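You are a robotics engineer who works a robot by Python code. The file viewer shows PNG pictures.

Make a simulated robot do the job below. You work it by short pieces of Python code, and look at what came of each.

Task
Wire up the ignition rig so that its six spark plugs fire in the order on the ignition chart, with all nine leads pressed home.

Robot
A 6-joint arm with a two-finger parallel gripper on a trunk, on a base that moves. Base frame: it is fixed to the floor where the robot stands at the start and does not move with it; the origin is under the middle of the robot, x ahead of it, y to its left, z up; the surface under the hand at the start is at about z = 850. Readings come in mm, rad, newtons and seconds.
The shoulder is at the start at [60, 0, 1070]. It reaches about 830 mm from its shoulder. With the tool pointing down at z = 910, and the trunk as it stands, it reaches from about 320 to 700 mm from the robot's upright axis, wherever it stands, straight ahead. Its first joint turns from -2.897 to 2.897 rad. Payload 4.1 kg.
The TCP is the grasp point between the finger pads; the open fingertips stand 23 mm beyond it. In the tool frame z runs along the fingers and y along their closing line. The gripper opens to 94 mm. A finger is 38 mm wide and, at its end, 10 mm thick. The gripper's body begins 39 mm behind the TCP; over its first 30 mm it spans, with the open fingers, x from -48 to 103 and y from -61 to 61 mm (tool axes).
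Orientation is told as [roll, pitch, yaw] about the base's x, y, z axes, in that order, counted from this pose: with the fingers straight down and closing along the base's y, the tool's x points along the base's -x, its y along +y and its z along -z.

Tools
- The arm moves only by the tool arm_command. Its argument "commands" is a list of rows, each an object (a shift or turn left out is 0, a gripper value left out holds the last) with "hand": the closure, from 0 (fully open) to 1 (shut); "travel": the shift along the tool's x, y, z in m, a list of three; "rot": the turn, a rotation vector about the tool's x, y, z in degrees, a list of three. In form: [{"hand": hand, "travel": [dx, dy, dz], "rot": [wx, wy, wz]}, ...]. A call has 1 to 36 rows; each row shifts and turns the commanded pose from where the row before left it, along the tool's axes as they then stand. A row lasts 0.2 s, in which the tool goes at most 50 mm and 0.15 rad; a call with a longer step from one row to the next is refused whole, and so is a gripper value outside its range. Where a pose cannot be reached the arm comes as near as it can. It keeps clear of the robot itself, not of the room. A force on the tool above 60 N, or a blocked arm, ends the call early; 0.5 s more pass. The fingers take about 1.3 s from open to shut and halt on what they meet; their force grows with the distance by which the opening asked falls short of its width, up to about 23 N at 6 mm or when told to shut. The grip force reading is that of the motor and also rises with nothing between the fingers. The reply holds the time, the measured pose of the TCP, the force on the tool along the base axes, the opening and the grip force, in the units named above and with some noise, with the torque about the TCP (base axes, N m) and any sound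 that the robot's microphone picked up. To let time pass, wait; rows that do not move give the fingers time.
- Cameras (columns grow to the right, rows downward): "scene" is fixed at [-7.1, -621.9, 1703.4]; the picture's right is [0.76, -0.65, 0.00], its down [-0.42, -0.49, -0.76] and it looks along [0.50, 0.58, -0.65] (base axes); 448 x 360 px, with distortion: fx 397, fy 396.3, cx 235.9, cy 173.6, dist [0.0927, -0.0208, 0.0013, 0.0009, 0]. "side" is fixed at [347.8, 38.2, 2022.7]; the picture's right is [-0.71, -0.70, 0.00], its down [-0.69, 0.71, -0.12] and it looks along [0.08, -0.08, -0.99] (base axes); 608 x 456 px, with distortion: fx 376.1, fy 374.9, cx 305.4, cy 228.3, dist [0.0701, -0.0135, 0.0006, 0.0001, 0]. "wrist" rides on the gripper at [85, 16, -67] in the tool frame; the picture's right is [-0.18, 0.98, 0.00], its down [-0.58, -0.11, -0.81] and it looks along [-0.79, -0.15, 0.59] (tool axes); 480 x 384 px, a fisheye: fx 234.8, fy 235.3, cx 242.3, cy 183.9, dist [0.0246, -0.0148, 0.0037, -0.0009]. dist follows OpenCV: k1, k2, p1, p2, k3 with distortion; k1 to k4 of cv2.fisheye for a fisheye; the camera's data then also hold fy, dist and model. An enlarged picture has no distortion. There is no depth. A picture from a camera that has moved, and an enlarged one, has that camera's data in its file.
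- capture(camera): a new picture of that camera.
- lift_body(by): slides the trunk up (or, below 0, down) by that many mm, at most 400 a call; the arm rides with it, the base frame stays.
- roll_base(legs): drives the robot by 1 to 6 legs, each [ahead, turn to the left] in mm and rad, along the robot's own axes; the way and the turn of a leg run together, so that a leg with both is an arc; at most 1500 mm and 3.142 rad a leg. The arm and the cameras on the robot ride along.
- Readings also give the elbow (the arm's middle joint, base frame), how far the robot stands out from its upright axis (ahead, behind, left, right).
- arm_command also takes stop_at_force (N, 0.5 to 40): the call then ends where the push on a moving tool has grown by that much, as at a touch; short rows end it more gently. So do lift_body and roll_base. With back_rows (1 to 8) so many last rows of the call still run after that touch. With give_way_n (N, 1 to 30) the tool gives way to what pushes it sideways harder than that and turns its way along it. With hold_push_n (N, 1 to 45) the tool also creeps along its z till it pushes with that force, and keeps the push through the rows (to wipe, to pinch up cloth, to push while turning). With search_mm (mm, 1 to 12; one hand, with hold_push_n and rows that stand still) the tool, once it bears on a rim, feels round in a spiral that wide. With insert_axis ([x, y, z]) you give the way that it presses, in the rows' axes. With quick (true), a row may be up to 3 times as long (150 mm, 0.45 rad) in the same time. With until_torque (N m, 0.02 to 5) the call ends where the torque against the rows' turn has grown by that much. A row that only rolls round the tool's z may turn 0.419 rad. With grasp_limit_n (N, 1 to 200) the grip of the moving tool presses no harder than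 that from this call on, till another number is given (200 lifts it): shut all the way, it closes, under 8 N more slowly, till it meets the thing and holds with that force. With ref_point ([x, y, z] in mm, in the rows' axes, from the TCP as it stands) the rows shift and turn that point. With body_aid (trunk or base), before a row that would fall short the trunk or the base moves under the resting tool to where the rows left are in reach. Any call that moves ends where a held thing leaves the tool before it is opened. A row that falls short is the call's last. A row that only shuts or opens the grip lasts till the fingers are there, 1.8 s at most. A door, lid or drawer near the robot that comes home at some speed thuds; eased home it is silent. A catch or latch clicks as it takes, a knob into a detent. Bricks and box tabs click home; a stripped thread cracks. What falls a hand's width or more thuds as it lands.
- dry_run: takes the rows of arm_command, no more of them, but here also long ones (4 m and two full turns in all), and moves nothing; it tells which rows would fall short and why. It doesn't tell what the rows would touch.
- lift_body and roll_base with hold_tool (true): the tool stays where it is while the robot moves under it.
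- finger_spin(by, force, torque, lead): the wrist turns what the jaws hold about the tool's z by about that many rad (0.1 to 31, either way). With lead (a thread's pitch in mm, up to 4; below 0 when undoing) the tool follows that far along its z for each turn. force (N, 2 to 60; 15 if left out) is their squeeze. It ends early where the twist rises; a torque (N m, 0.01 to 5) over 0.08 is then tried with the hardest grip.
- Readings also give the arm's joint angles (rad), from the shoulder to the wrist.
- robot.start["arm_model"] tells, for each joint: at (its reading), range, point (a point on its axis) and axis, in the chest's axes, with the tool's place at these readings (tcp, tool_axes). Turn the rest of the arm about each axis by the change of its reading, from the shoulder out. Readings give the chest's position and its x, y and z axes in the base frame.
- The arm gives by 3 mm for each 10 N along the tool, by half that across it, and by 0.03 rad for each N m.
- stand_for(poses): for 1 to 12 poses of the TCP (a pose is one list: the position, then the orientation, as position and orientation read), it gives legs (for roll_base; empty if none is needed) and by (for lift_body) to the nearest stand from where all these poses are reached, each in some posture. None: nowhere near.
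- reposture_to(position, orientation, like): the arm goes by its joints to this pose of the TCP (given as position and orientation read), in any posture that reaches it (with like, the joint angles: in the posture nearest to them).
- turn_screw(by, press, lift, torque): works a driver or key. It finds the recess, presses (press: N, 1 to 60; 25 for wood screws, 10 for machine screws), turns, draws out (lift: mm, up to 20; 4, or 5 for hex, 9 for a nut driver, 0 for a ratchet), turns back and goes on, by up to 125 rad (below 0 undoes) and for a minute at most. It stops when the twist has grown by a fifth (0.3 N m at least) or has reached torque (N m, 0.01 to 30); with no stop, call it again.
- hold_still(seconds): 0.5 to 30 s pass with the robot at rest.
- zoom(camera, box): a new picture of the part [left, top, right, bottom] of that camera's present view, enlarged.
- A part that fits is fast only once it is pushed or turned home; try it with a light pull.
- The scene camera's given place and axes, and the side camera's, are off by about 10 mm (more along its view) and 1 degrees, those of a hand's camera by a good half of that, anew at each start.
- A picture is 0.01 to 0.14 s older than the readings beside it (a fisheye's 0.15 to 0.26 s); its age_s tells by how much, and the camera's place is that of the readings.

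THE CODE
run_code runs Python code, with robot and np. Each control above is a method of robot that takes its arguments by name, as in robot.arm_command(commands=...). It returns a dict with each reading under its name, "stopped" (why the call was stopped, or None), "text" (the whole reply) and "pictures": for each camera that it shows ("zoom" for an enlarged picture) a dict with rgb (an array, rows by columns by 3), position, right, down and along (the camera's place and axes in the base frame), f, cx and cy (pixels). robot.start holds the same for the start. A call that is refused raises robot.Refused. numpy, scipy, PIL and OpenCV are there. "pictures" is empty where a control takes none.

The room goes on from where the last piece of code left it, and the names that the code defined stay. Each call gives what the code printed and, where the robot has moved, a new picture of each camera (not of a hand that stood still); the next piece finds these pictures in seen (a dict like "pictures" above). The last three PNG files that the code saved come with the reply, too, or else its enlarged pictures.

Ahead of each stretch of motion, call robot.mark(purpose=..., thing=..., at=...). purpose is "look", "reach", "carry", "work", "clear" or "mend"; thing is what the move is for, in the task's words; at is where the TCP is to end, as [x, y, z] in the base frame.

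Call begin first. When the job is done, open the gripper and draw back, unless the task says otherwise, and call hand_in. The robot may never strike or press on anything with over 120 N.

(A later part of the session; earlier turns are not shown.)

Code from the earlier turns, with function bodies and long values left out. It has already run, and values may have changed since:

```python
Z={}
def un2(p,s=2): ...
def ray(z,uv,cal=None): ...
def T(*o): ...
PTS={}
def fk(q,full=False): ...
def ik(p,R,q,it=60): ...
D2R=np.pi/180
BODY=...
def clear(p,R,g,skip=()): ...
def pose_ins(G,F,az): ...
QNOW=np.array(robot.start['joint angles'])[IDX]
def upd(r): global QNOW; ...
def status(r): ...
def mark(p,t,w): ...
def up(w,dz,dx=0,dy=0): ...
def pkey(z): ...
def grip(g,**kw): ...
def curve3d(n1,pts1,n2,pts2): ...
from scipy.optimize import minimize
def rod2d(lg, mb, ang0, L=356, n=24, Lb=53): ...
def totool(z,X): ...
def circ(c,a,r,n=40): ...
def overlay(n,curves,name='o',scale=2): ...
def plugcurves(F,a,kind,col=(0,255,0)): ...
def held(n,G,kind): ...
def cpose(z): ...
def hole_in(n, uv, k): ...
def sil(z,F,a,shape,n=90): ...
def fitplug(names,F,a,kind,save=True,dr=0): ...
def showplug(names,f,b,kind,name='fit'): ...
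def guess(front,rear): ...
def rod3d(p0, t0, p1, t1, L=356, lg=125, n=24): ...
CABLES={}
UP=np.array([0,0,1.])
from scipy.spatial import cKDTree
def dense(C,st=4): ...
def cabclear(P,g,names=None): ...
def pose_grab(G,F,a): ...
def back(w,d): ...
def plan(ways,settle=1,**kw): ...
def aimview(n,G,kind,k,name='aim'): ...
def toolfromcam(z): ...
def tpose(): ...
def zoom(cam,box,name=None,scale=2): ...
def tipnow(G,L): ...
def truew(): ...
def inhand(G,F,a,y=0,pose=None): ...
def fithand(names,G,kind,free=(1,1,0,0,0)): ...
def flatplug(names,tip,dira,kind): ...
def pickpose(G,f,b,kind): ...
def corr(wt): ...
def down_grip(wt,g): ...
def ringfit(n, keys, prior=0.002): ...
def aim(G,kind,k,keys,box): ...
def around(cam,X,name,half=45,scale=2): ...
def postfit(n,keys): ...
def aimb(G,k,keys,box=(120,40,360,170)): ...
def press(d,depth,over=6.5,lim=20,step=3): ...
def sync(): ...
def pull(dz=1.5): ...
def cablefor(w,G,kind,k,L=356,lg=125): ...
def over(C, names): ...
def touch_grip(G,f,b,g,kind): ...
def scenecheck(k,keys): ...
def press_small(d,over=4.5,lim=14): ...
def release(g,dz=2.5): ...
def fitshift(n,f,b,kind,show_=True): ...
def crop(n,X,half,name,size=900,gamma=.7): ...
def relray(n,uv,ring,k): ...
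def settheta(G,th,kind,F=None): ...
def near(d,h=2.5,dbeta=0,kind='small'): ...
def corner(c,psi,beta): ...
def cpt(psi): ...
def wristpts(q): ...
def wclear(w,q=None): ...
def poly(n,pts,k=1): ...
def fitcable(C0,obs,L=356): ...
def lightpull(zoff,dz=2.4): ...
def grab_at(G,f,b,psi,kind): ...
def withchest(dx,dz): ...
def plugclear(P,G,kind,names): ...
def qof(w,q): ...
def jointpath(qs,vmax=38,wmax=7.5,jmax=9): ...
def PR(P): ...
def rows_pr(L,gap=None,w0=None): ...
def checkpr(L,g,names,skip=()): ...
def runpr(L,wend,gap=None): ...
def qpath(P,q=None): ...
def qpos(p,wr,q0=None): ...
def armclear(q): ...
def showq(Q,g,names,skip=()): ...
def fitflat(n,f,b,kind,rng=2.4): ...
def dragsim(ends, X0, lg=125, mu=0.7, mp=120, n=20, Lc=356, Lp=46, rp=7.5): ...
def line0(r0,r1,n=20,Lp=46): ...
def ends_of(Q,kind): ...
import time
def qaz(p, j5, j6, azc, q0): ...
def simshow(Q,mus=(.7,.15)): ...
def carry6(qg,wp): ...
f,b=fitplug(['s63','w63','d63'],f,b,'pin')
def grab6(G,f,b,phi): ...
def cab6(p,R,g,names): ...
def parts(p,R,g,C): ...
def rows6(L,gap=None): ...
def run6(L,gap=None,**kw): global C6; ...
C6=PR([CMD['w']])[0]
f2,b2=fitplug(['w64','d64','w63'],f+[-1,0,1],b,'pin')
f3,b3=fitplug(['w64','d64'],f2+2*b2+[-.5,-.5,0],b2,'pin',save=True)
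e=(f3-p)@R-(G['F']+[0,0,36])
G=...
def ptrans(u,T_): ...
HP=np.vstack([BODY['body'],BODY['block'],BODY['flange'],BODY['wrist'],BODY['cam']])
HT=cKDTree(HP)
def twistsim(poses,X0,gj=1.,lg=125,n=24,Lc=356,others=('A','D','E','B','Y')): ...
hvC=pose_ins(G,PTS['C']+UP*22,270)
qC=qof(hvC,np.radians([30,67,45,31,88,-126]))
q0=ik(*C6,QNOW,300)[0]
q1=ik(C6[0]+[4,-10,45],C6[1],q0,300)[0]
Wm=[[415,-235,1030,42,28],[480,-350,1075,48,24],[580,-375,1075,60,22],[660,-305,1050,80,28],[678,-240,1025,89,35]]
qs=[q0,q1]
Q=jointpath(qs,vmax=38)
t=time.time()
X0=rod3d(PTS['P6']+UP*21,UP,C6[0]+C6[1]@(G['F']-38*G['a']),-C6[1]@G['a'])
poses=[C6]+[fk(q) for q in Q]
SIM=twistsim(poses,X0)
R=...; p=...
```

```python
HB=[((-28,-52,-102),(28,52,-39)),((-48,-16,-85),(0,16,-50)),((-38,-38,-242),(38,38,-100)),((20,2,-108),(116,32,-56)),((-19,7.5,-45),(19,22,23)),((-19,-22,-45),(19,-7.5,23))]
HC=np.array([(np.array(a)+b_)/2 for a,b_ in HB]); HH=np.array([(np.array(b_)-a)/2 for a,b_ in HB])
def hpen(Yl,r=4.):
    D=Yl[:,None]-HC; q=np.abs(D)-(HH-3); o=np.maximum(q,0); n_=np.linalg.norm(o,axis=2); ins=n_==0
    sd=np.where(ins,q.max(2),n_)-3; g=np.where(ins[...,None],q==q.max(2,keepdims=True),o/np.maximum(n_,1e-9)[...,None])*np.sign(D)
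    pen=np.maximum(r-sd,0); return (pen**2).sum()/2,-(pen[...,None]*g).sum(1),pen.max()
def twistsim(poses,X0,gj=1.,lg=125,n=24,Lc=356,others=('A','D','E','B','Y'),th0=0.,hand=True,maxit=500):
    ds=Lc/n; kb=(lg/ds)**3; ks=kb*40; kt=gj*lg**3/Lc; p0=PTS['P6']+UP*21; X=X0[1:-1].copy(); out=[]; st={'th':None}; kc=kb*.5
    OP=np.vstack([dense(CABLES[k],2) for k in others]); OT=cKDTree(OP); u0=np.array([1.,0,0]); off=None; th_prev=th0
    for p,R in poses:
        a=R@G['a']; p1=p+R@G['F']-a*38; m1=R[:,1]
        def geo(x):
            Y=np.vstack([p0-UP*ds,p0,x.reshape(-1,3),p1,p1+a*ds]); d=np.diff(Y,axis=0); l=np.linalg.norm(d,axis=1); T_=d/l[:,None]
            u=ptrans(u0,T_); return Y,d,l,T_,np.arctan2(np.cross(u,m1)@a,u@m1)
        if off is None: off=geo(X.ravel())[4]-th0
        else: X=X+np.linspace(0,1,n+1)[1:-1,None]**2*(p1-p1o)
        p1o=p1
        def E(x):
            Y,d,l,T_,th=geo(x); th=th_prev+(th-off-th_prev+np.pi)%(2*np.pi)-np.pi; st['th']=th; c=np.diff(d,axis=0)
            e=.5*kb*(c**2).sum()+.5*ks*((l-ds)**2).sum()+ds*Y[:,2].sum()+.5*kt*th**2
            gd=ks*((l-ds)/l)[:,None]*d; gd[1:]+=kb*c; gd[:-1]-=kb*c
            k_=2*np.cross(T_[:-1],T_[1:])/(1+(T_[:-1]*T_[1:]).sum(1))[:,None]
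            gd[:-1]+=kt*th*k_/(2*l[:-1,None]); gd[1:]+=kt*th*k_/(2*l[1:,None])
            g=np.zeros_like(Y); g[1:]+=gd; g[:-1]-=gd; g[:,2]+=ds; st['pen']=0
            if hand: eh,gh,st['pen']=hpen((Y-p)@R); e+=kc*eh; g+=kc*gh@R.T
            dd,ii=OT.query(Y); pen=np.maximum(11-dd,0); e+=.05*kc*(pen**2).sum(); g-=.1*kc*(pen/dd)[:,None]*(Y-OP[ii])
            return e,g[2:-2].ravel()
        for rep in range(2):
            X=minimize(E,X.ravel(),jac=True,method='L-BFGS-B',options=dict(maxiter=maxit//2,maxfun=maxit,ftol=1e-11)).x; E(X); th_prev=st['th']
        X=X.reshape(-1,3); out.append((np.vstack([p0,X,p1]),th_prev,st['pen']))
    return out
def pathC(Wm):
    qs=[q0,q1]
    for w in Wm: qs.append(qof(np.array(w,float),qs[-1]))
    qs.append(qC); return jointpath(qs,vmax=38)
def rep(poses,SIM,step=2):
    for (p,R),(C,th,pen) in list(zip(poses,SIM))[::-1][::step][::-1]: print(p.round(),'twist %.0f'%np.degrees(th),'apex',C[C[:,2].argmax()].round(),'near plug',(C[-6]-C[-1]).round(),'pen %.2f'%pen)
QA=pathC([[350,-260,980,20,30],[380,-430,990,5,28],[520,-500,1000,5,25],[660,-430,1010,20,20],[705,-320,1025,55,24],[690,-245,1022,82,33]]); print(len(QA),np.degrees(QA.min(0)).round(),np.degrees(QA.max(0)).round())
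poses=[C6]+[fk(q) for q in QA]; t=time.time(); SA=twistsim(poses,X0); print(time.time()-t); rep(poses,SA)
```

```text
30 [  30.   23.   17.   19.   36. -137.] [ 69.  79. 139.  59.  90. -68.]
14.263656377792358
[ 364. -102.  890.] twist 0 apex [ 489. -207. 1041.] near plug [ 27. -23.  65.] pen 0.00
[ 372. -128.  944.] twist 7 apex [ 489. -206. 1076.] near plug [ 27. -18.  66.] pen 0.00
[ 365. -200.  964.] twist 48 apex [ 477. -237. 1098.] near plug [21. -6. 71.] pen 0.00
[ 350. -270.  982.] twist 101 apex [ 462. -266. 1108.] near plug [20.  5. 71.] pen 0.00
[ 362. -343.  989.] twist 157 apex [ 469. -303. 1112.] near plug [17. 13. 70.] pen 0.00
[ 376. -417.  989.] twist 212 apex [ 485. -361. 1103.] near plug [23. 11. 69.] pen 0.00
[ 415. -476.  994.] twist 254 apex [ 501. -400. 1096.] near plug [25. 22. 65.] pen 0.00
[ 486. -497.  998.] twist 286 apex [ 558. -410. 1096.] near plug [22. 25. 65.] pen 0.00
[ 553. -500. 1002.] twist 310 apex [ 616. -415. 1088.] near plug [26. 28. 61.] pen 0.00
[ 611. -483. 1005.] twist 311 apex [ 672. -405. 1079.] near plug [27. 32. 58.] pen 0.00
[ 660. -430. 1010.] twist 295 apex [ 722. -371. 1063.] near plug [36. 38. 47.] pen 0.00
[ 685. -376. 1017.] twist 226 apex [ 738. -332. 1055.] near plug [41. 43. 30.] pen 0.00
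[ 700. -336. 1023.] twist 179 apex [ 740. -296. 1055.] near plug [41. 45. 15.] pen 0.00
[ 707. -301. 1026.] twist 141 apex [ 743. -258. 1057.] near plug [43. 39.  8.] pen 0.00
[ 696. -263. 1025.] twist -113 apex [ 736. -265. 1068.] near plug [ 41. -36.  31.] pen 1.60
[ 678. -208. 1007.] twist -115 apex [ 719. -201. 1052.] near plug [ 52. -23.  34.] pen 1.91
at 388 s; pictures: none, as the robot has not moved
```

```python
pC,RC=PR([up(hvC,-22)])[0]; XC=rod3d(PTS['P6']+UP*21,UP,pC+RC@(G['F']-38*G['a']),UP)
for gj in (1.,.5):
  for tw in (-60,150,230,300,390,470):
    S_=twistsim([(pC,RC)]*2,XC,gj=gj,th0=tw*D2R); C,th,pen=S_[-1]
    print(gj,tw,'-> twist %.0f'%np.degrees(th),'apex',C[C[:,2].argmax()].round(),'pen %.2f'%pen,[C[i].round().astype(int).tolist() for i in (4,8,16,20)])
```

```text
1.0 -60 -> twist -57 apex [ 609. -240. 1112.] pen 0.00 [[543, -282, 1019], [559, -275, 1075], [643, -214, 1101], [671, -193, 1054]]
1.0 150 -> twist 142 apex [ 601. -224. 1112.] pen 0.00 [[538, -272, 1018], [549, -255, 1074], [639, -207, 1101], [671, -192, 1054]]
1.0 230 -> twist 216 apex [ 598. -217. 1112.] pen 0.00 [[538, -267, 1018], [547, -245, 1072], [639, -204, 1101], [671, -193, 1054]]
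1.0 300 -> twist 276 apex [ 610. -200. 1110.] pen 0.00 [[540, -260, 1015], [546, -230, 1066], [638, -196, 1101], [672, -192, 1054]]
1.0 390 -> twist 354 apex [ 608. -195. 1110.] pen 0.00 [[542, -255, 1013], [547, -220, 1061], [636, -194, 1101], [670, -193, 1054]]
1.0 470 -> twist 421 apex [ 604. -194. 1109.] pen 0.00 [[544, -251, 1011], [547, -213, 1056], [632, -197, 1100], [667, -195, 1053]]
0.5 -60 -> twist -58 apex [ 608. -238. 1112.] pen 0.00 [[542, -280, 1019], [557, -272, 1075], [642, -213, 1101], [671, -192, 1054]]
0.5 150 -> twist 147 apex [ 603. -231. 1112.] pen 0.00 [[540, -276, 1019], [552, -263, 1075], [640, -210, 1101], [671, -193, 1054]]
0.5 230 -> twist 224 apex [ 602. -227. 1112.] pen 0.00 [[539, -274, 1019], [550, -259, 1074], [639, -208, 1101], [671, -192, 1054]]
0.5 300 -> twist 292 apex [ 600. -223. 1112.] pen 0.00 [[538, -271, 1018], [548, -254, 1074], [639, -206, 1101], [671, -192, 1054]]
0.5 390 -> twist 379 apex [ 598. -218. 1111.] pen 0.00 [[538, -269, 1018], [547, -248, 1072], [638, -203, 1101], [671, -192, 1054]]
0.5 470 -> twist 455 apex [ 611. -207. 1111.] pen 0.00 [[538, -265, 1017], [546, -241, 1070], [638, -199, 1101], [671, -191, 1054]]
at 388 s; pictures: none, as the robot has not moved
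```

```python
def restpose(tip):
    # natural lean of the plug when its tip rests at 'tip'
    u=np.array([*(tip[:2]-PTS['P6'][:2]),0]); u/=np.linalg.norm(u); best=None
    for dip in range(40,96,4):
        a=u*np.cos(dip*D2R)-UP*np.sin(dip*D2R); r_=tip-a*52; C=rod3d(PTS['P6']+UP*21,UP,r_,-a); ds=356/24
        Y=np.vstack([C[0]-UP*ds,C,C[-1]+a*ds]); e=.5*(125/ds)**3*(np.diff(Y,2,axis=0)**2).sum()+ds*C[:,2].sum()+120*(tip-a*25)[2]
        if best is None or e<best[0]: best=(e,dip,a)
    return best[1:]
print('check on the present stand',restpose(np.array([368,-79,851.]))[0])
tipR=np.array([322,-388,851.]); dipR,aR=restpose(tipR); print(dipR,aR); fR=tipR-14*aR
def sim2(phi,q_init,Wm,gj=1.,step=3):
    p,R=grab6(G,fR,aR,phi); q,e=ik(p,R,np.radians(q_init),400); print('phi',phi,p.round(),R[:,2].round(2),np.degrees(q).round(),round(e,3),clear(p,R,22)[:2])
    qs=[q,ik(p+[8,2,40],R,q,300)[0]]
    for w in Wm: qs.append(qof(np.array(w,float),np.radians([55,40,90,25,60,-120])))
    Q=jointpath(qs+[qC]); poses=[(p,R)]+[fk(x) for x in Q]
    S_=twistsim(poses,rod3d(PTS['P6']+UP*21,UP,fR-38*aR,-aR),gj=gj); rep(poses,S_,step); return Q,S_
Wm=[[440,-440,990,45,22],[570,-425,1010,62,24],[672,-330,1020,80,28],[682,-245,1020,89,35]]
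for phi,qi in ((0,[65,35,130,45,20,-60]),(-65,[65,35,130,0,-20,0])): sim2(phi,qi,Wm)
```

```text
check on the present stand 68
76 [-0.2 -0.1 -1. ]
phi 0 [ 313. -392.  896.] [ 0.3  0.2 -0.9] [  74.   47.  106.   38.   38. -133.] 0.0 [(17.0, 'finger', 'table'), (64.5, 'cam', 'table')]
[ 345. -394.  945.] twist 2 apex [ 466. -320. 1080.] near plug [21. 12. 70.] pen 0.00
[ 437. -439.  989.] twist 45 apex [ 498. -339. 1111.] near plug [11. 22. 70.] pen 0.00
[ 531. -443. 1007.] twist 93 apex [ 557. -344. 1124.] near plug [ 6. 22. 70.] pen 0.00
[ 619. -382. 1015.] twist 145 apex [ 601. -285. 1129.] near plug [-3. 20. 71.] pen 0.00
[ 673. -285. 1020.] twist 219 apex [ 621. -219. 1125.] near plug [-12.  16.  70.] pen 0.00
[ 678. -208. 1007.] twist 270 apex [ 610. -177. 1115.] near plug [-18.   5.  71.] pen 0.00
phi -65 [ 315. -370.  893.] [ 0.3 -0.5 -0.8] [ 66.  40. 131.  -9. -24. -21.] 0.0 [(9.3, 'finger', 'table'), (31.2, 'cam', 'table')]
[ 318. -361.  925.] twist -5 apex [ 451. -326. 1063.] near plug [27.  8. 68.] pen 0.00
[ 320. -369.  918.] twist -13 apex [ 470. -332. 1059.] near plug [34.  2. 66.] pen 0.00
[ 343. -387.  926.] twist -20 apex [ 487. -337. 1067.] near plug [33.  2. 66.] pen 0.00
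[ 383. -409.  947.] twist -25 apex [ 500. -340. 1086.] near plug [27.  6. 69.] pen 0.00
[ 435. -437.  986.] twist -18 apex [ 509. -347. 1110.] near plug [17. 16. 70.] pen 0.00
[ 523. -446. 1007.] twist 29 apex [ 546. -346. 1123.] near plug [ 6. 22. 70.] pen 0.00
[ 617. -385. 1015.] twist 93 apex [ 590. -294. 1131.] near plug [-4. 18. 71.] pen 0.00
[ 672. -287. 1020.] twist 165 apex [ 614. -229. 1127.] near plug [-16.  15.  70.] pen 0.00
[ 678. -208. 1007.] twist 220 apex [ 610. -189. 1117.] near plug [-19.   2.  70.] pen 0.00
at 388 s; pictures: none, as the robot has not moved
```

```python
WD=[[370,-260,965,70,32],[440,-410,975,75,30],[570,-420,985,68,28],[672,-330,1005,84,30],[682,-245,1015,90,36]]
QD=pathC(WD); print(len(QD),np.degrees(QD.min(0)).round(),np.degrees(QD.max(0)).round())
poses=[C6]+[fk(q) for q in QD]
for gj in (1.,.67):
    print('gj',gj); S_=twistsim(poses,X0,gj=gj); rep(poses[8:],S_[8:],2)
```

```text
29 [  30.   31.    0.   21.   39. -153.] [  60.   90.  139.   57.  108. -118.]
gj 1.0
[ 386. -297.  975.] twist 55 apex [ 468. -262. 1109.] near plug [10. 11. 72.] pen 0.00
[ 412. -356.  977.] twist 96 apex [ 481. -302. 1114.] near plug [ 4. 12. 73.] pen 0.00
[ 437. -406.  975.] twist 140 apex [ 490. -326. 1111.] near plug [ 1. 16. 72.] pen 0.00
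[ 488. -434.  978.] twist 187 apex [ 519. -338. 1113.] near plug [-4. 19. 71.] pen 0.00
[ 559. -424.  984.] twist 237 apex [ 569. -325. 1117.] near plug [-8. 16. 72.] pen 0.00
[ 604. -400.  992.] twist 248 apex [ 608. -313. 1118.] near plug [-9. 14. 72.] pen 0.00
[ 635. -352. 1001.] twist 210 apex [ 657. -270. 1099.] near plug [ 5. 25. 69.] pen 0.00
[ 665. -285. 1008.] twist 142 apex [ 696. -228. 1066.] near plug [30. 35. 49.] pen 0.00
[ 686. -230. 1016.] twist -93 apex [ 727. -224. 1060.] near plug [ 51. -24.  30.] pen 1.65
[ 688. -217. 1013.] twist -104 apex [ 729. -212. 1056.] near plug [ 52. -26.  29.] pen 1.79
[ 678. -208. 1007.] twist -116 apex [ 719. -201. 1052.] near plug [ 52. -23.  34.] pen 1.90
gj 0.67
[ 386. -297.  975.] twist 56 apex [ 467. -261. 1109.] near plug [10. 11. 72.] pen 0.00
[ 412. -356.  977.] twist 101 apex [ 479. -295. 1113.] near plug [ 4. 13. 73.] pen 0.00
[ 437. -406.  975.] twist 146 apex [ 491. -328. 1111.] near plug [ 2. 13. 73.] pen 0.00
[ 488. -434.  978.] twist 195 apex [ 520. -339. 1113.] near plug [-1. 16. 72.] pen 0.00
[ 559. -424.  984.] twist 251 apex [ 565. -326. 1117.] near plug [-4. 13. 73.] pen 0.00
[ 604. -400.  992.] twist 280 apex [ 598. -315. 1119.] near plug [-5. 13. 73.] pen 0.00
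[ 635. -352. 1001.] twist 301 apex [ 613. -264. 1121.] near plug [-7. 12. 72.] pen 0.00
[ 665. -285. 1008.] twist 341 apex [ 635. -204. 1113.] near plug [-3. 17. 71.] pen 0.00
[ 686. -230. 1016.] twist 387 apex [ 637. -173. 1114.] near plug [-15.  17.  69.] pen 0.00
[ 688. -217. 1013.] twist 399 apex [ 634. -166. 1111.] near plug [-18.  14.  69.] pen 0.00
[ 678. -208. 1007.] twist 407 apex [ 630. -167. 1112.] near plug [-13.   8.  71.] pen 0.00
at 388 s; pictures: none, as the robot has not moved
```

```python
tipR=np.array([305,-388,851.]); dipR,aR=restpose(tipR); print(dipR,aR,np.hypot(*(tipR-PTS['P6'])[:2])); fR=tipR-14*aR
for phi in (10,0,-10,-20,-30):
    p,R=grab6(G,fR,aR,phi); q,e=ik(p,R,np.radians([70,45,110,38,30,-110]),400); print(phi,p.round(),R[:,2].round(2),np.degrees(q).round(),round(e,3),clear(p,R,22)[:2])
PHR=-15; pR,RR=grab6(G,fR,aR,PHR); qR=ik(pR,RR,np.radians([70,45,110,38,30,-110]),400)[0]
qm_=qof(np.array([335,-250,960,22,22]),q1); qR1=ik(pR+[3,8,32],RR,qR,300)[0]; qR0=ik(pR+[0,0,5],RR,qR,300)[0]
Q=jointpath([q0,q1,qm_,qR1,qR0]); Q=np.vstack([q0*.6+Q[0]*.4,Q[:-1],Q[-2]*.3+Q[-1]*.7,Q[-1],Q[-1]]); showq(Q,15,['A','E'])
poses=[C6]+[fk(q) for q in Q]; S_=twistsim(poses,X0); rep(poses,S_,3)
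Wm=[[440,-440,985,45,22],[570,-425,1005,62,24],[672,-330,1015,80,28],[682,-245,1018,89,35]]
Q2,S2=sim2(PHR,np.degrees(qR),Wm,gj=1.3)
```

```text
68 [-0.3 -0.2 -0.9] 260.1825540069809
10 [ 303. -393.  896.] [ 0.2  0.2 -1. ] [  72.   47.  104.   21.   39. -123.] 0.0 [(18.0, 'finger', 'table'), (74.6, 'body', 'table')]
0 [ 301. -389.  897.] [ 0.2  0.1 -1. ] [  73.   44.  109.   28.   32. -122.] 0.0 [(19.5, 'finger', 'table'), (77.3, 'body', 'table')]
-10 [ 300. -386.  896.] [ 0.3  0.  -1. ] [  73.   42.  114.   38.   24. -124.] 0.0 [(18.0, 'finger', 'table'), (73.5, 'body', 'table')]
-20 [ 300. -383.  896.] [ 0.3 -0.1 -0.9] [  72.   41.  119.   55.   17. -131.] 0.0 [(16.3, 'finger', 'table'), (69.1, 'body', 'table')]
-30 [ 299. -379.  895.] [ 0.3 -0.2 -0.9] [  71.   40.  123.   85.   12. -153.] 0.0 [(14.4, 'finger', 'table'), (64.2, 'body', 'table')]
[  46   38  138   60   38 -129] [ 366. -102.  902.] z [ 0.2  0.6 -0.8] [(18.7, 'finger', 'table')] cab 138 (45, 'cabC')
[  46   34  138   56   40 -124] [ 366. -103.  920.] z [ 0.2  0.6 -0.8] [(32.4, 'cam', 'platform')] cab 133 (49, 'cabC')
[  48   29  139   53   40 -123] [ 370. -128.  943.] z [ 0.2  0.5 -0.8] [(54.9, 'cam', 'platform')] cab 125 (66, 'cabC')
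[  52   26  138   53   37 -126] [ 366. -164.  949.] z [ 0.3  0.4 -0.9] [(66.8, 'body', 'platform')] cab 130 (88, 'cabC')
[  57   25  138   52   33 -130] [ 356. -200.  954.] z [ 0.3  0.3 -0.9] [(73.4, 'finger', 'table')] cab 147 (112, 'cabC')
[  61   24  137   52   30 -132] [ 343. -234.  959.] z [ 0.3  0.2 -0.9] [(79.3, 'finger', 'table')] cab 165 (131, 'platform')
[  65   24  135   51   27 -132] [ 329. -268.  960.] z [ 0.3  0.1 -0.9] [(81.0, 'finger', 'table')] cab 185 (149, 'platform')
[  68   26  130   47   26 -128] [ 320. -304.  956.] z [ 0.3  0.  -0.9] [(76.7, 'finger', 'table')] cab 205 (174, 'platform')
[  70   30  125   44   24 -124] [ 313. -339.  948.] z [ 0.3 -0.  -0.9] [(68.9, 'finger', 'table')] cab 219 (184, 'table')
[  72   35  120   40   23 -120] [ 304. -372.  933.] z [ 0.3 -0.  -1. ] [(54.4, 'finger', 'table')] cab 236 (171, 'table')
[  72   39  118   43   22 -124] [ 301. -381.  911.] z [ 0.3 -0.  -1. ] [(32.3, 'finger', 'table')] cab 242 (149, 'table')
[  73   41  117   44   21 -125] [ 300. -384.  901.] z [ 0.3 -0.  -1. ] [(22.5, 'finger', 'table')] cab 244 (140, 'table')
[  73   41  117   44   21 -125] [ 300. -384.  901.] z [ 0.3 -0.  -1. ] [(22.5, 'finger', 'table')] cab 244 (140, 'table')
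[ 366. -102.  902.] twist -0 apex [ 492. -210. 1047.] near plug [ 27. -23.  65.] pen 0.00
[ 366. -164.  949.] twist 25 apex [ 477. -211. 1084.] near plug [26. -9. 69.] pen 0.00
[ 329. -268.  960.] twist 97 apex [ 457. -246. 1088.] near plug [25. 14. 68.] pen 0.00
[ 304. -372.  933.] twist 160 apex [ 453. -284. 1060.] near plug [28. 27. 62.] pen 0.00
[ 300. -384.  901.] twist 162 apex [ 454. -288. 1041.] near plug [28. 27. 62.] pen 0.00
phi -15 [ 300. -384.  896.] [ 0.3 -0.  -1. ] [  73.   42.  116.   45.   21. -126.] 0.0 [(17.2, 'finger', 'table'), (71.4, 'body', 'table')]
[ 305. -386.  932.] twist 3 apex [ 447. -324. 1061.] near plug [31. 15. 65.] pen 0.00
[ 366. -406.  954.] twist 4 apex [ 466. -328. 1088.] near plug [19. 16. 70.] pen 0.00
[ 447. -441.  987.] twist 36 apex [ 506. -342. 1111.] near plug [11. 21. 70.] pen 0.00
[ 537. -441. 1002.] twist 81 apex [ 561. -328. 1121.] near plug [ 4. 22. 70.] pen 0.00
[ 623. -378. 1010.] twist 130 apex [ 606. -283. 1126.] near plug [-4. 18. 71.] pen 0.00
[ 674. -283. 1016.] twist 171 apex [ 651. -197. 1107.] near plug [-4. 29. 66.] pen 0.00
[ 678. -208. 1007.] twist 217 apex [ 630. -157. 1106.] near plug [-13.  12.  70.] pen 0.00
at 388 s; pictures: none, as the robot has not moved
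```

```python
mark('carry','tower plug of the last blue lead, round to the right to let its twist out',pR)
run6([fk(q) for q in Q])
Cs=S_[-1][0]; p,R=tpose(); Cn=rod3d(PTS['P6']+UP*21,UP,p+R@(G['F']-38*G['a']),-R@G['a']); print(tipnow(G,14))
around('side',np.array([430,-330,960.]),'ov2',170); overlay('ov2',[(Cs,(0,255,0)),(Cn,(255,255,0))],'ov2')
around('scene',np.array([430,-330,960.]),'ov1',190); overlay('ov1',[(Cs,(0,255,0)),(Cn,(255,255,0))],'ov1')
zoom('wrist',[190,70,310,210],'wh',0); overlay('wh',held('wh',G,'pin'),'o1')
```

```text
t 390.5 stop None meas [ 299.6 -384.7  901.7   10.9   15.4] cmd [ 545.9 -322.8  989.9   94.9   30.1] F [-1.2, -0.3, -0.6] gap 14.9 gf 22.8 q [  73.   41.  116.   44.   22. -125.]
    joints allow a turn about the tool's z of : [5.061, -0.873]
[ 304.8 -389.2  855.5]
at 393 s; pictures: scene, wrist, side, ov2.png, ov1.png, o1.png
```

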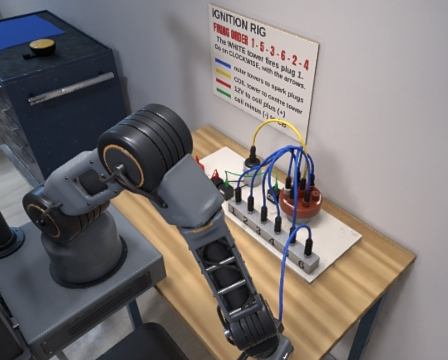

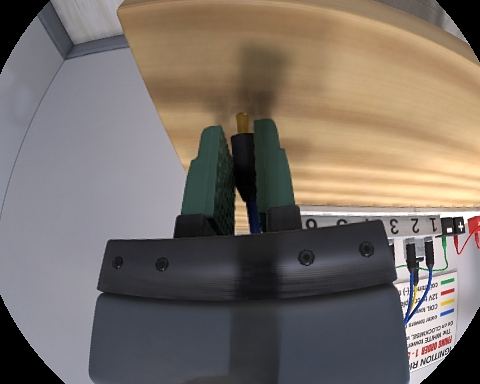

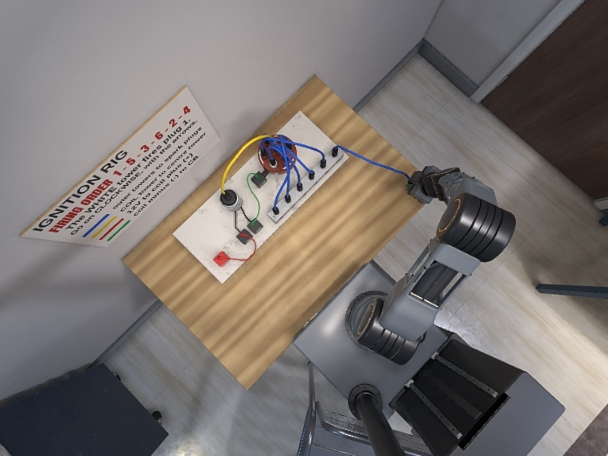

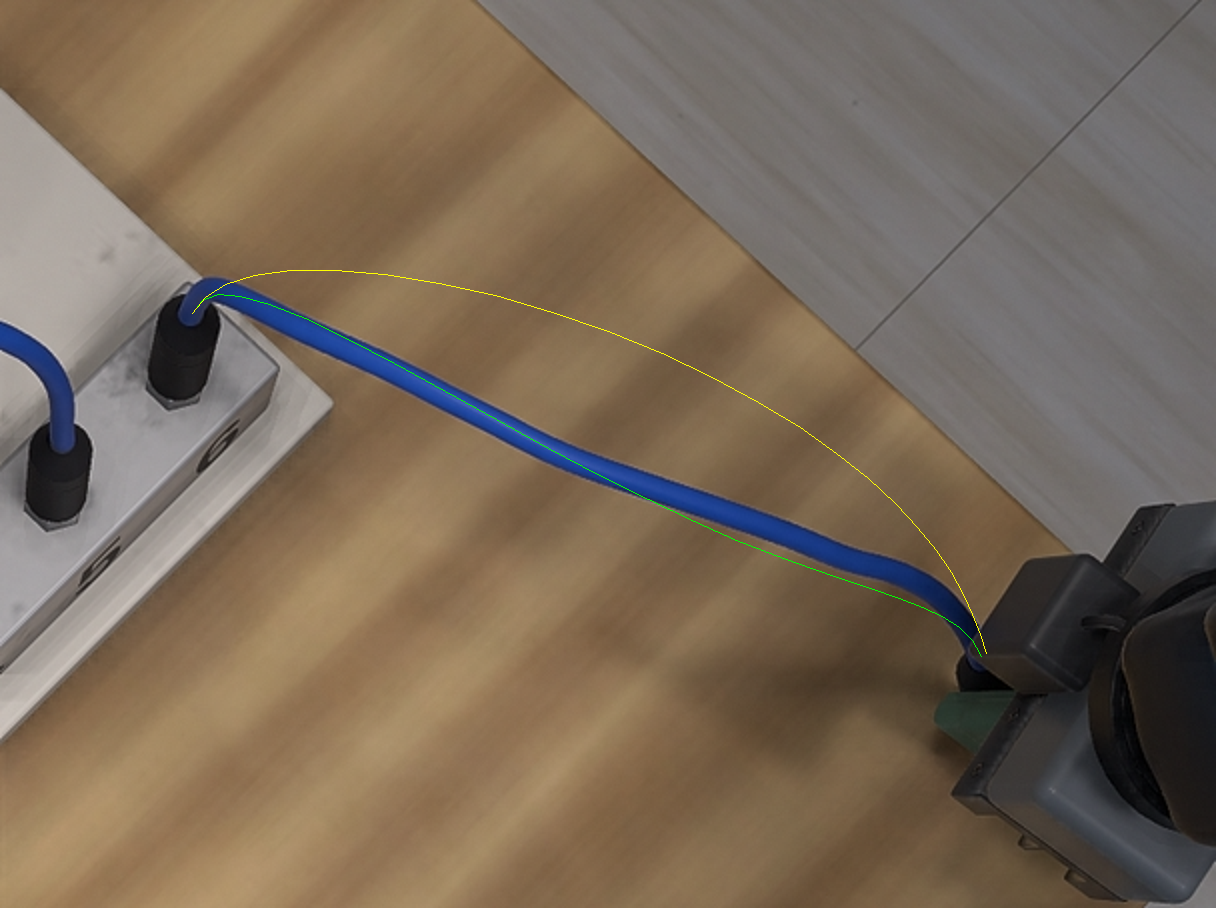

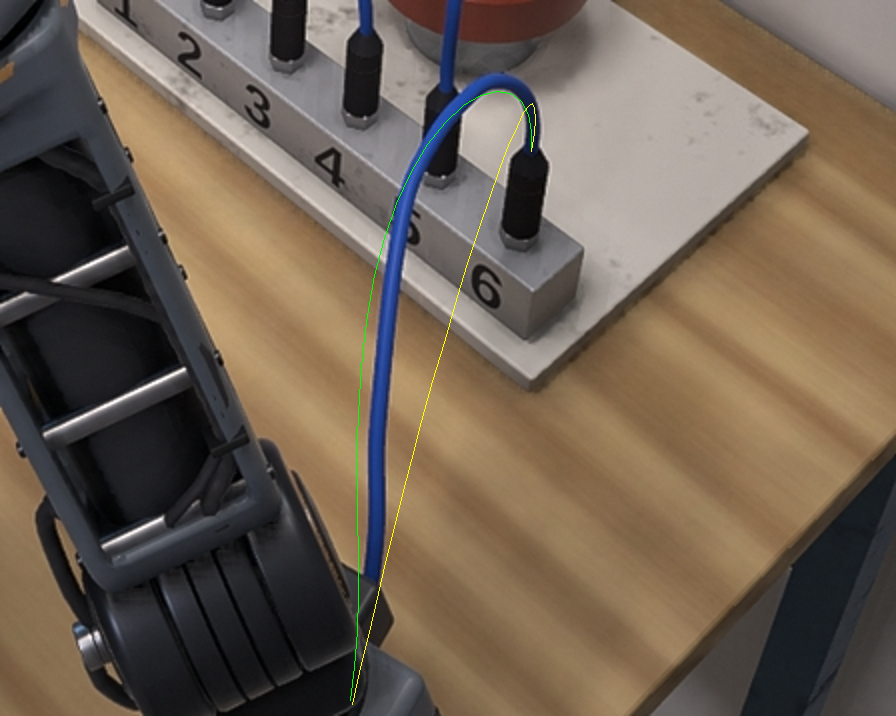

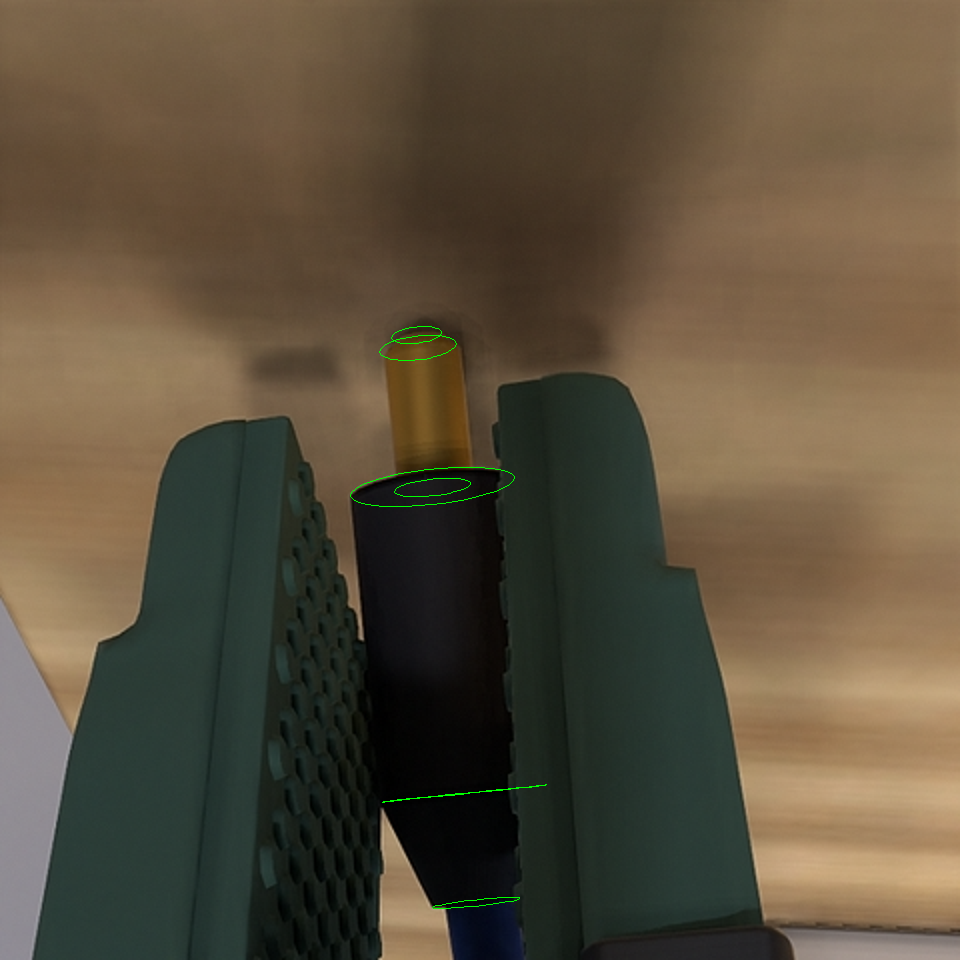

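```python
pc,Rc=C6
mark('work','let the last blue lead untwist, its plug standing on the table',pc-UP*5)
run6([(pc-UP*z,Rc) for z in (1.5,3,4,5,6,7)],stop_at_force=2); print(tipnow(G,14))
r=robot.arm_command(commands=[{'hand':float(1-18.5/94)},{},{}]); upd(r); status(r)
around('side',np.array([430,-330,960.]),'ov2',170); overlay('ov2',[(Cs,(0,255,0)),(Cn,(255,255,0))],'ov2')
zoom('wrist',[190,70,310,210],'wh',0); overlay('wh',held('wh',G,'pin'),'o1')
```

```text
t 394.4 stop stopped in row 6: the force on the tool changed by as much as was asked; the commanded pose now lies on the row's line, as far along as the tool got meas [ 299.8 -384.1  896.3   10.8   15.4] cmd [ 545.9 -322.8  989.9   94.9   30.1] F [0.2, -0.2, 0.7] gap 14.9 gf 22.6 q [  73.   42.  116.   45.   21. -126.]
    joints allow a turn about the tool's z of : [5.236, -0.698]
    stopped in row 6 : the force on the tool changed by as much as was asked; the commanded pose now lies on the row's line, as far along as the tool got
[ 304.3 -388.1  850.6]
t 395.2 stop None meas [ 299.8 -384.2  896.2   10.8   15.5] cmd [ 545.9 -322.8  989.9   94.9   30.1] F [0.1, -0.2, 0.0] gap 18.6 gf 0.3 q [  73.   42.  116.   45.   21. -126.]
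    mean force : [-0.03, 0.15, 0.12]
    joints allow a turn about the tool's z of : [5.236, -0.698]
at 395 s; pictures: scene, wrist, side, ov2.png, o1.png
```

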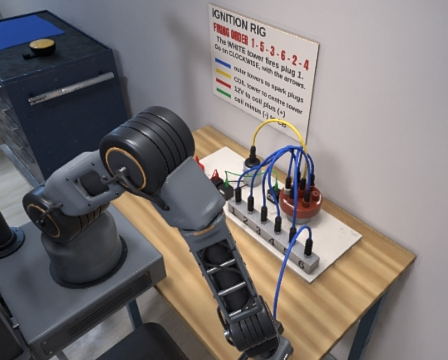

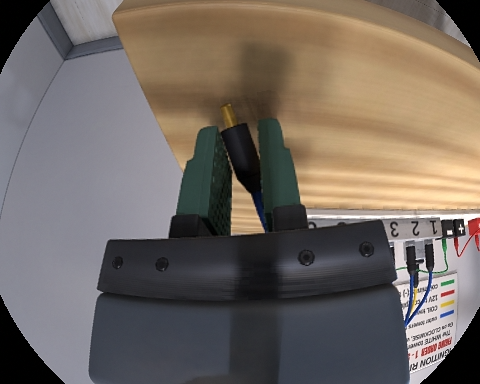

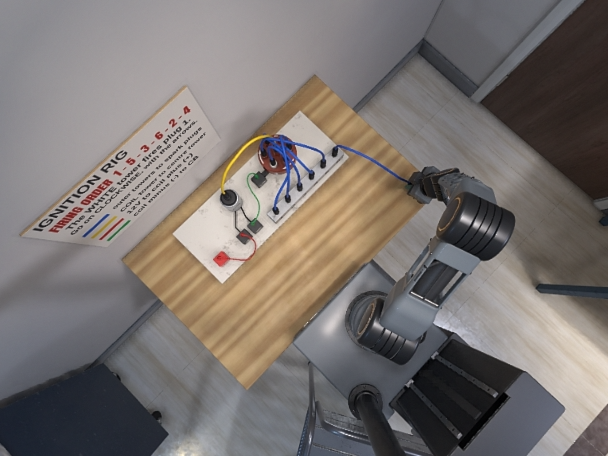

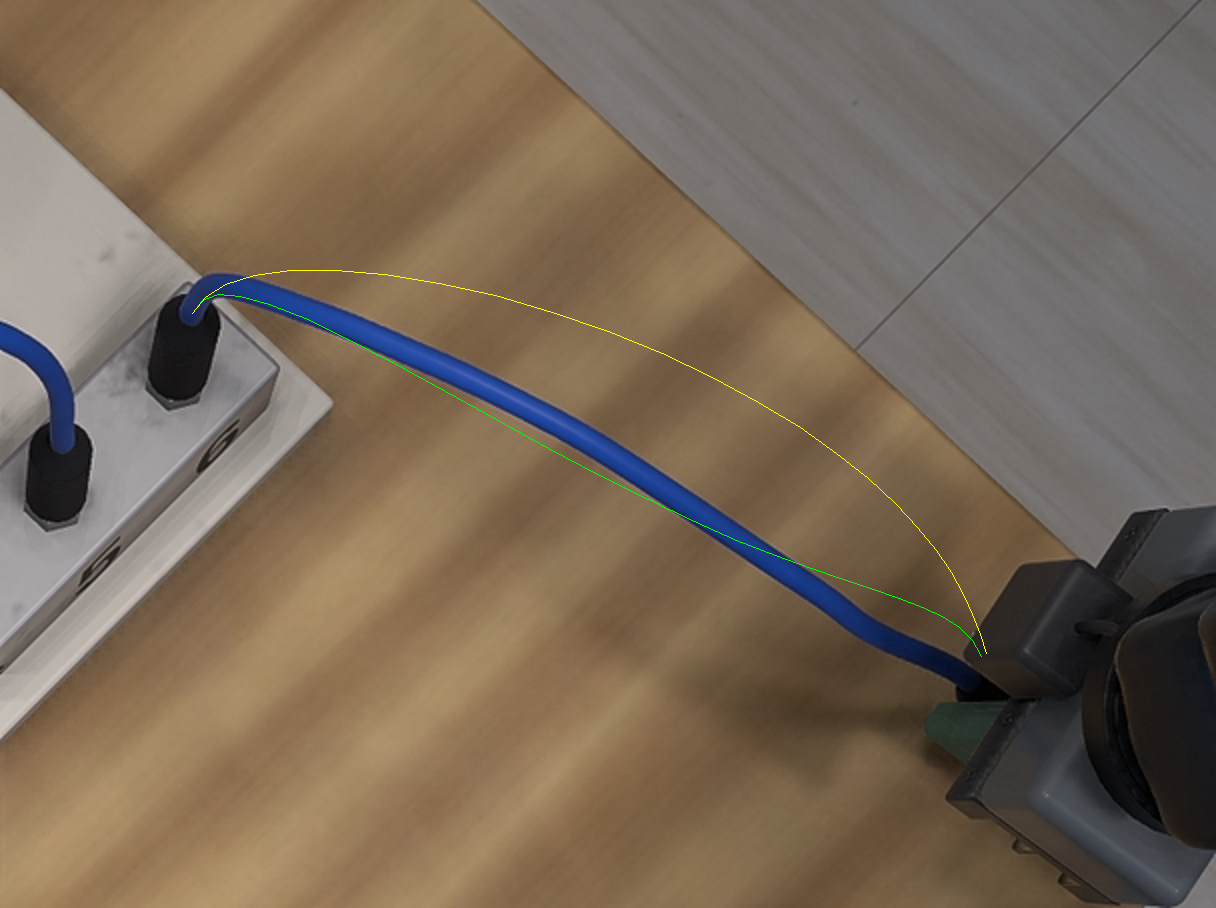

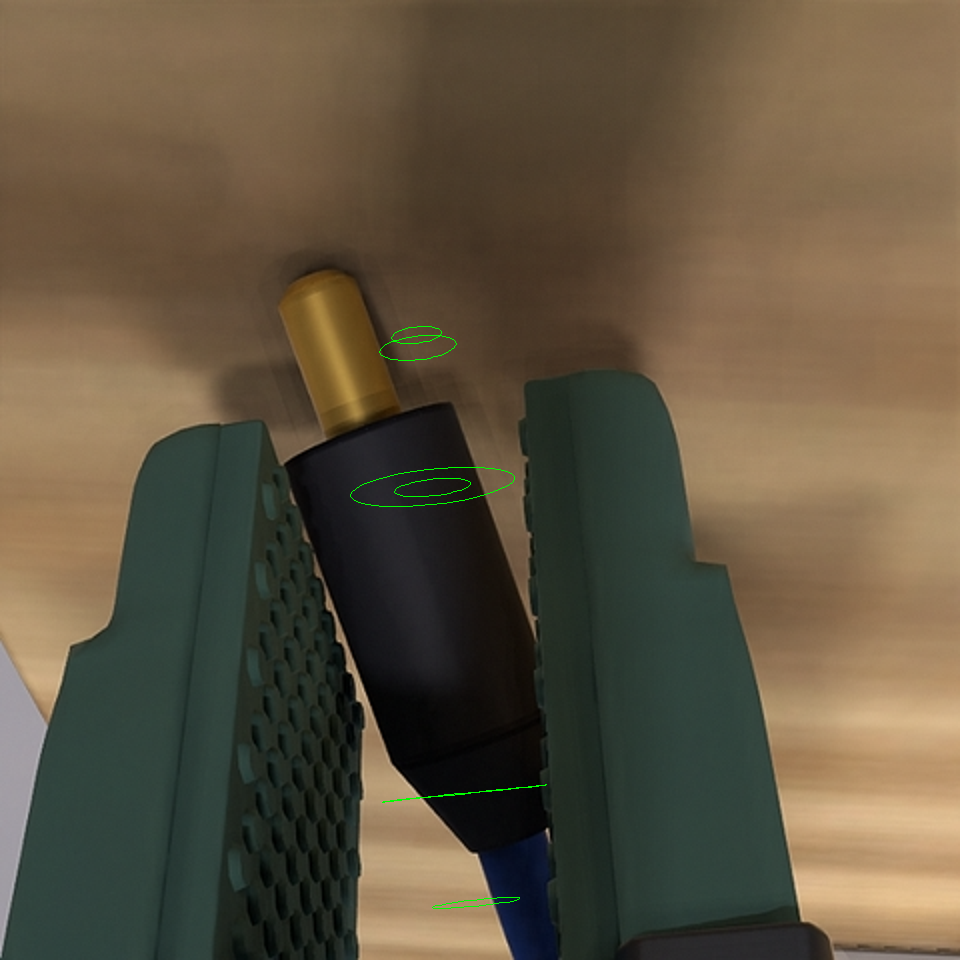

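```python
zoom('wrist',[190,70,310,210],'wh',2)
z=Z['wh']; p,R=tpose()
def onray(n,uv,zz):
    o,d=ray(Z[n],un2(uv)); return o+d*(zz-o[2])/d[2]
tip=onray('wh',(316,278),851.3); print('tip',tip)
o,d=ray(Z['wh'],un2((515,838))); ss=np.linspace(60,160,400); P_=o+ss[:,None]*d; l=np.linalg.norm(P_-tip,axis=1); i=np.abs(l-52).argsort()[:6]; print(P_[i].round(1),l[i].round(1),l.min())
around('side',np.array([320,-385,880.]),'d65',50); around('scene',np.array([430,-330,960.]),'s65',190)
```

```text
tip [ 296.2 -396.9  851.3]
[[ 300.3 -378.6  899.8]
 [ 320.1 -377.2  893. ]
 [ 320.4 -377.2  892.9]
 [ 300.  -378.7  899.9]
 [ 300.5 -378.6  899.7]
 [ 319.9 -377.2  893.1]] [52.  52.  52.  52.  51.9 51.9] 50.91517729929191
at 395 s; pictures: wh.png, d65.png, s65.png
```

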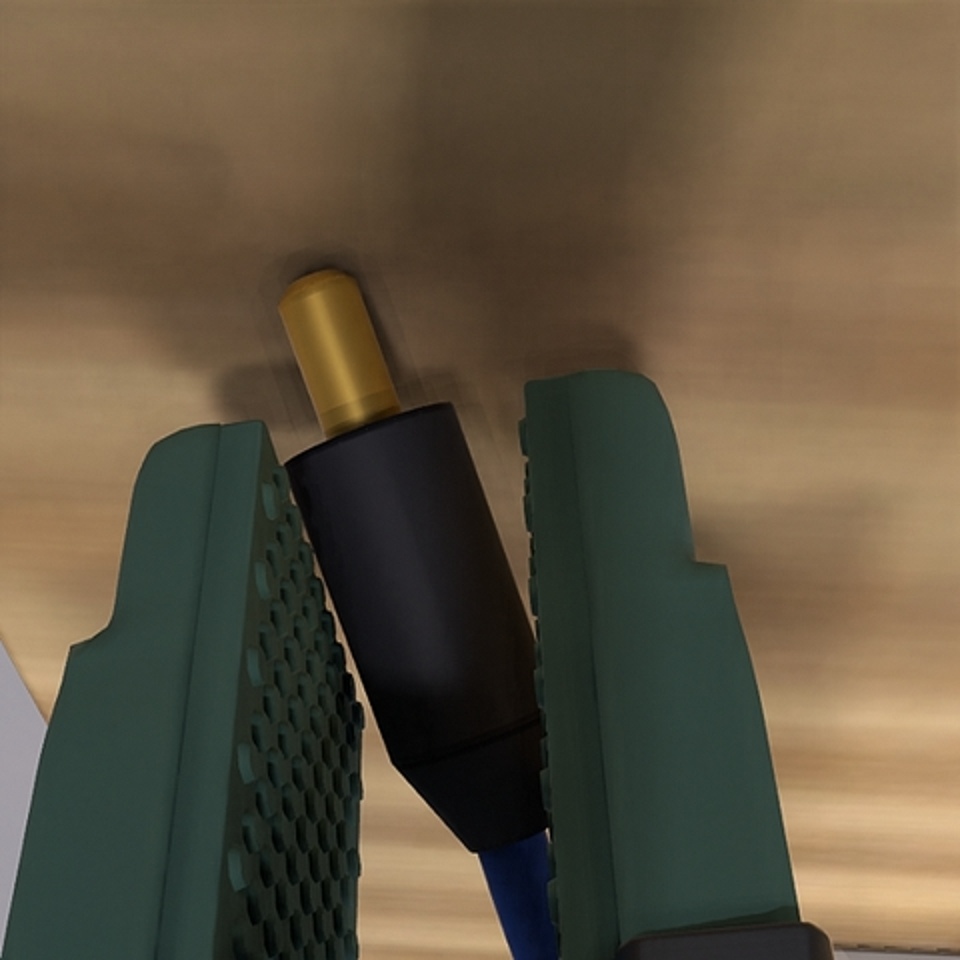

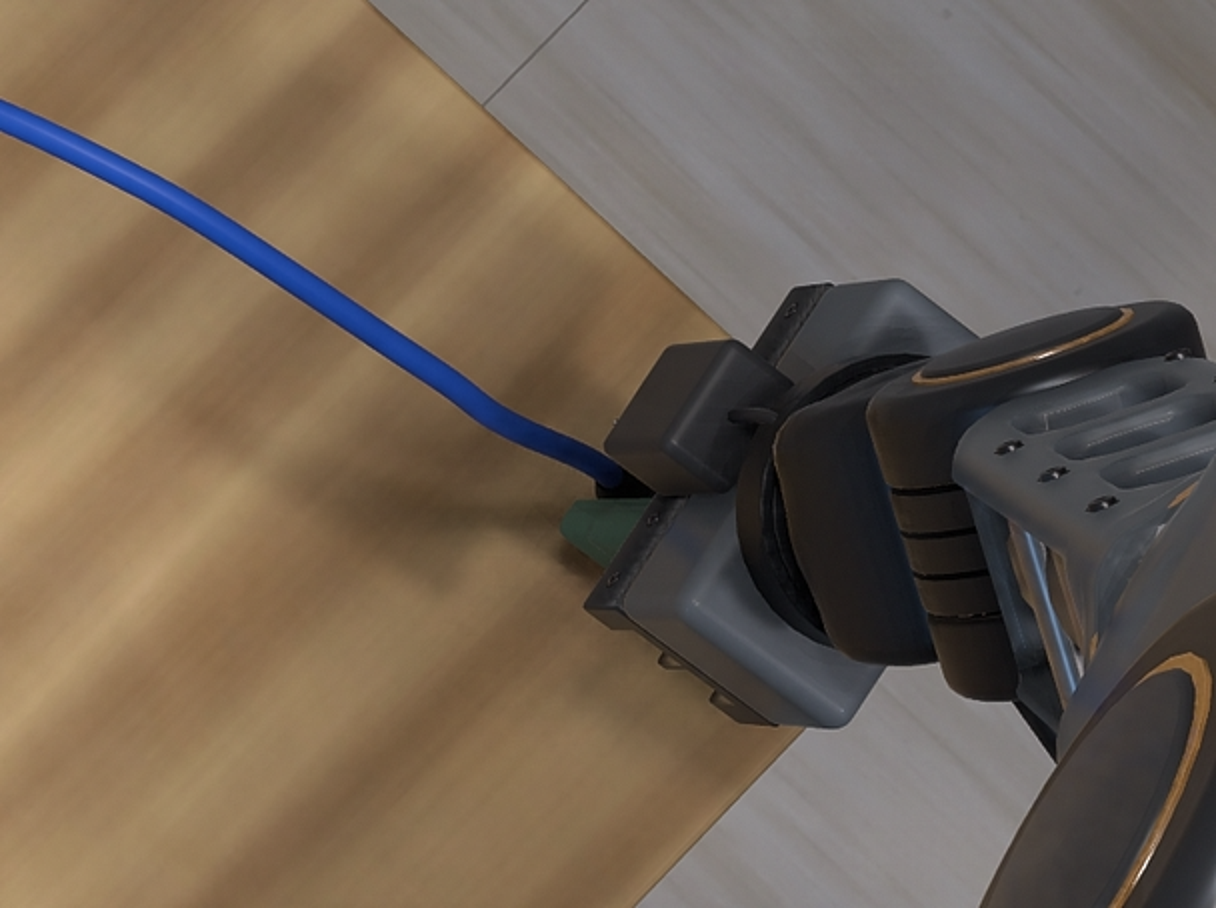

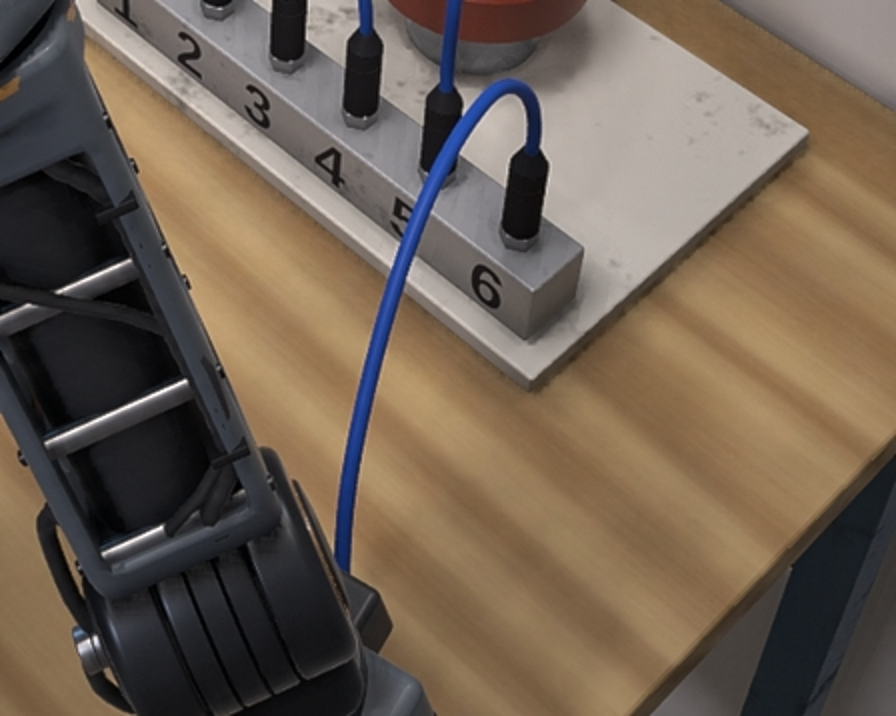

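```python
a_=tip-np.array([320.1,-377.2,893]); a_/=np.linalg.norm(a_); F_=tip-14*a_
Gt=dict(G); Gt['F']=(F_-p)@R; Gt['a']=a_@R; print(Gt['F'],Gt['a'])
f4,b4=fitplug(['wh'],F_,a_,'pin'); print('tool',(f4-p)@R,b4@R,'tip',f4+14*b4,np.degrees(np.arctan2((b4@R)[0],(b4@R)[2])))
Gs=G; G=dict(G); G['F']=(f4-p)@R; G['a']=b4@R
Xi=rod3d(PTS['P6']+UP*21,UP,f4-38*b4,-b4); cur=[]
a0=G['a']; y_=np.array([0,1.,0]); 
for tw,col in ((0,(255,255,0)),(70,(0,255,255)),(150,(0,255,0))):
    S_=twistsim([(p,R)]*2,Xi,gj=.9,th0=tw*D2R,hand=False); cur.append((S_[-1][0],col)); print(tw,np.degrees(S_[-1][1]))
G=Gs
around('side',np.array([430,-330,960.]),'ov2',170); overlay('ov2',cur,'ov2'); overlay('s65',cur,'ov1')
```

```text
[ 6.7 -4.3 33.2] [ 0.7 -0.2  0.7]
F [ 303.6 -392.3  861.9] dir -138.1 dip 55.7 moved [ 0.2 -0.7 -0.2  0.6  0.6] score 0.68
tool [ 6.1 -5.1 34.1] [ 0.7 -0.2  0.7] tip [ 297.7 -397.6  850.3] 45.05488070845524
0 0.006174287429943364
70 62.80751340817567
150 133.69486331636463
at 395 s; pictures: fit.png, ov2.png, ov1.png
```

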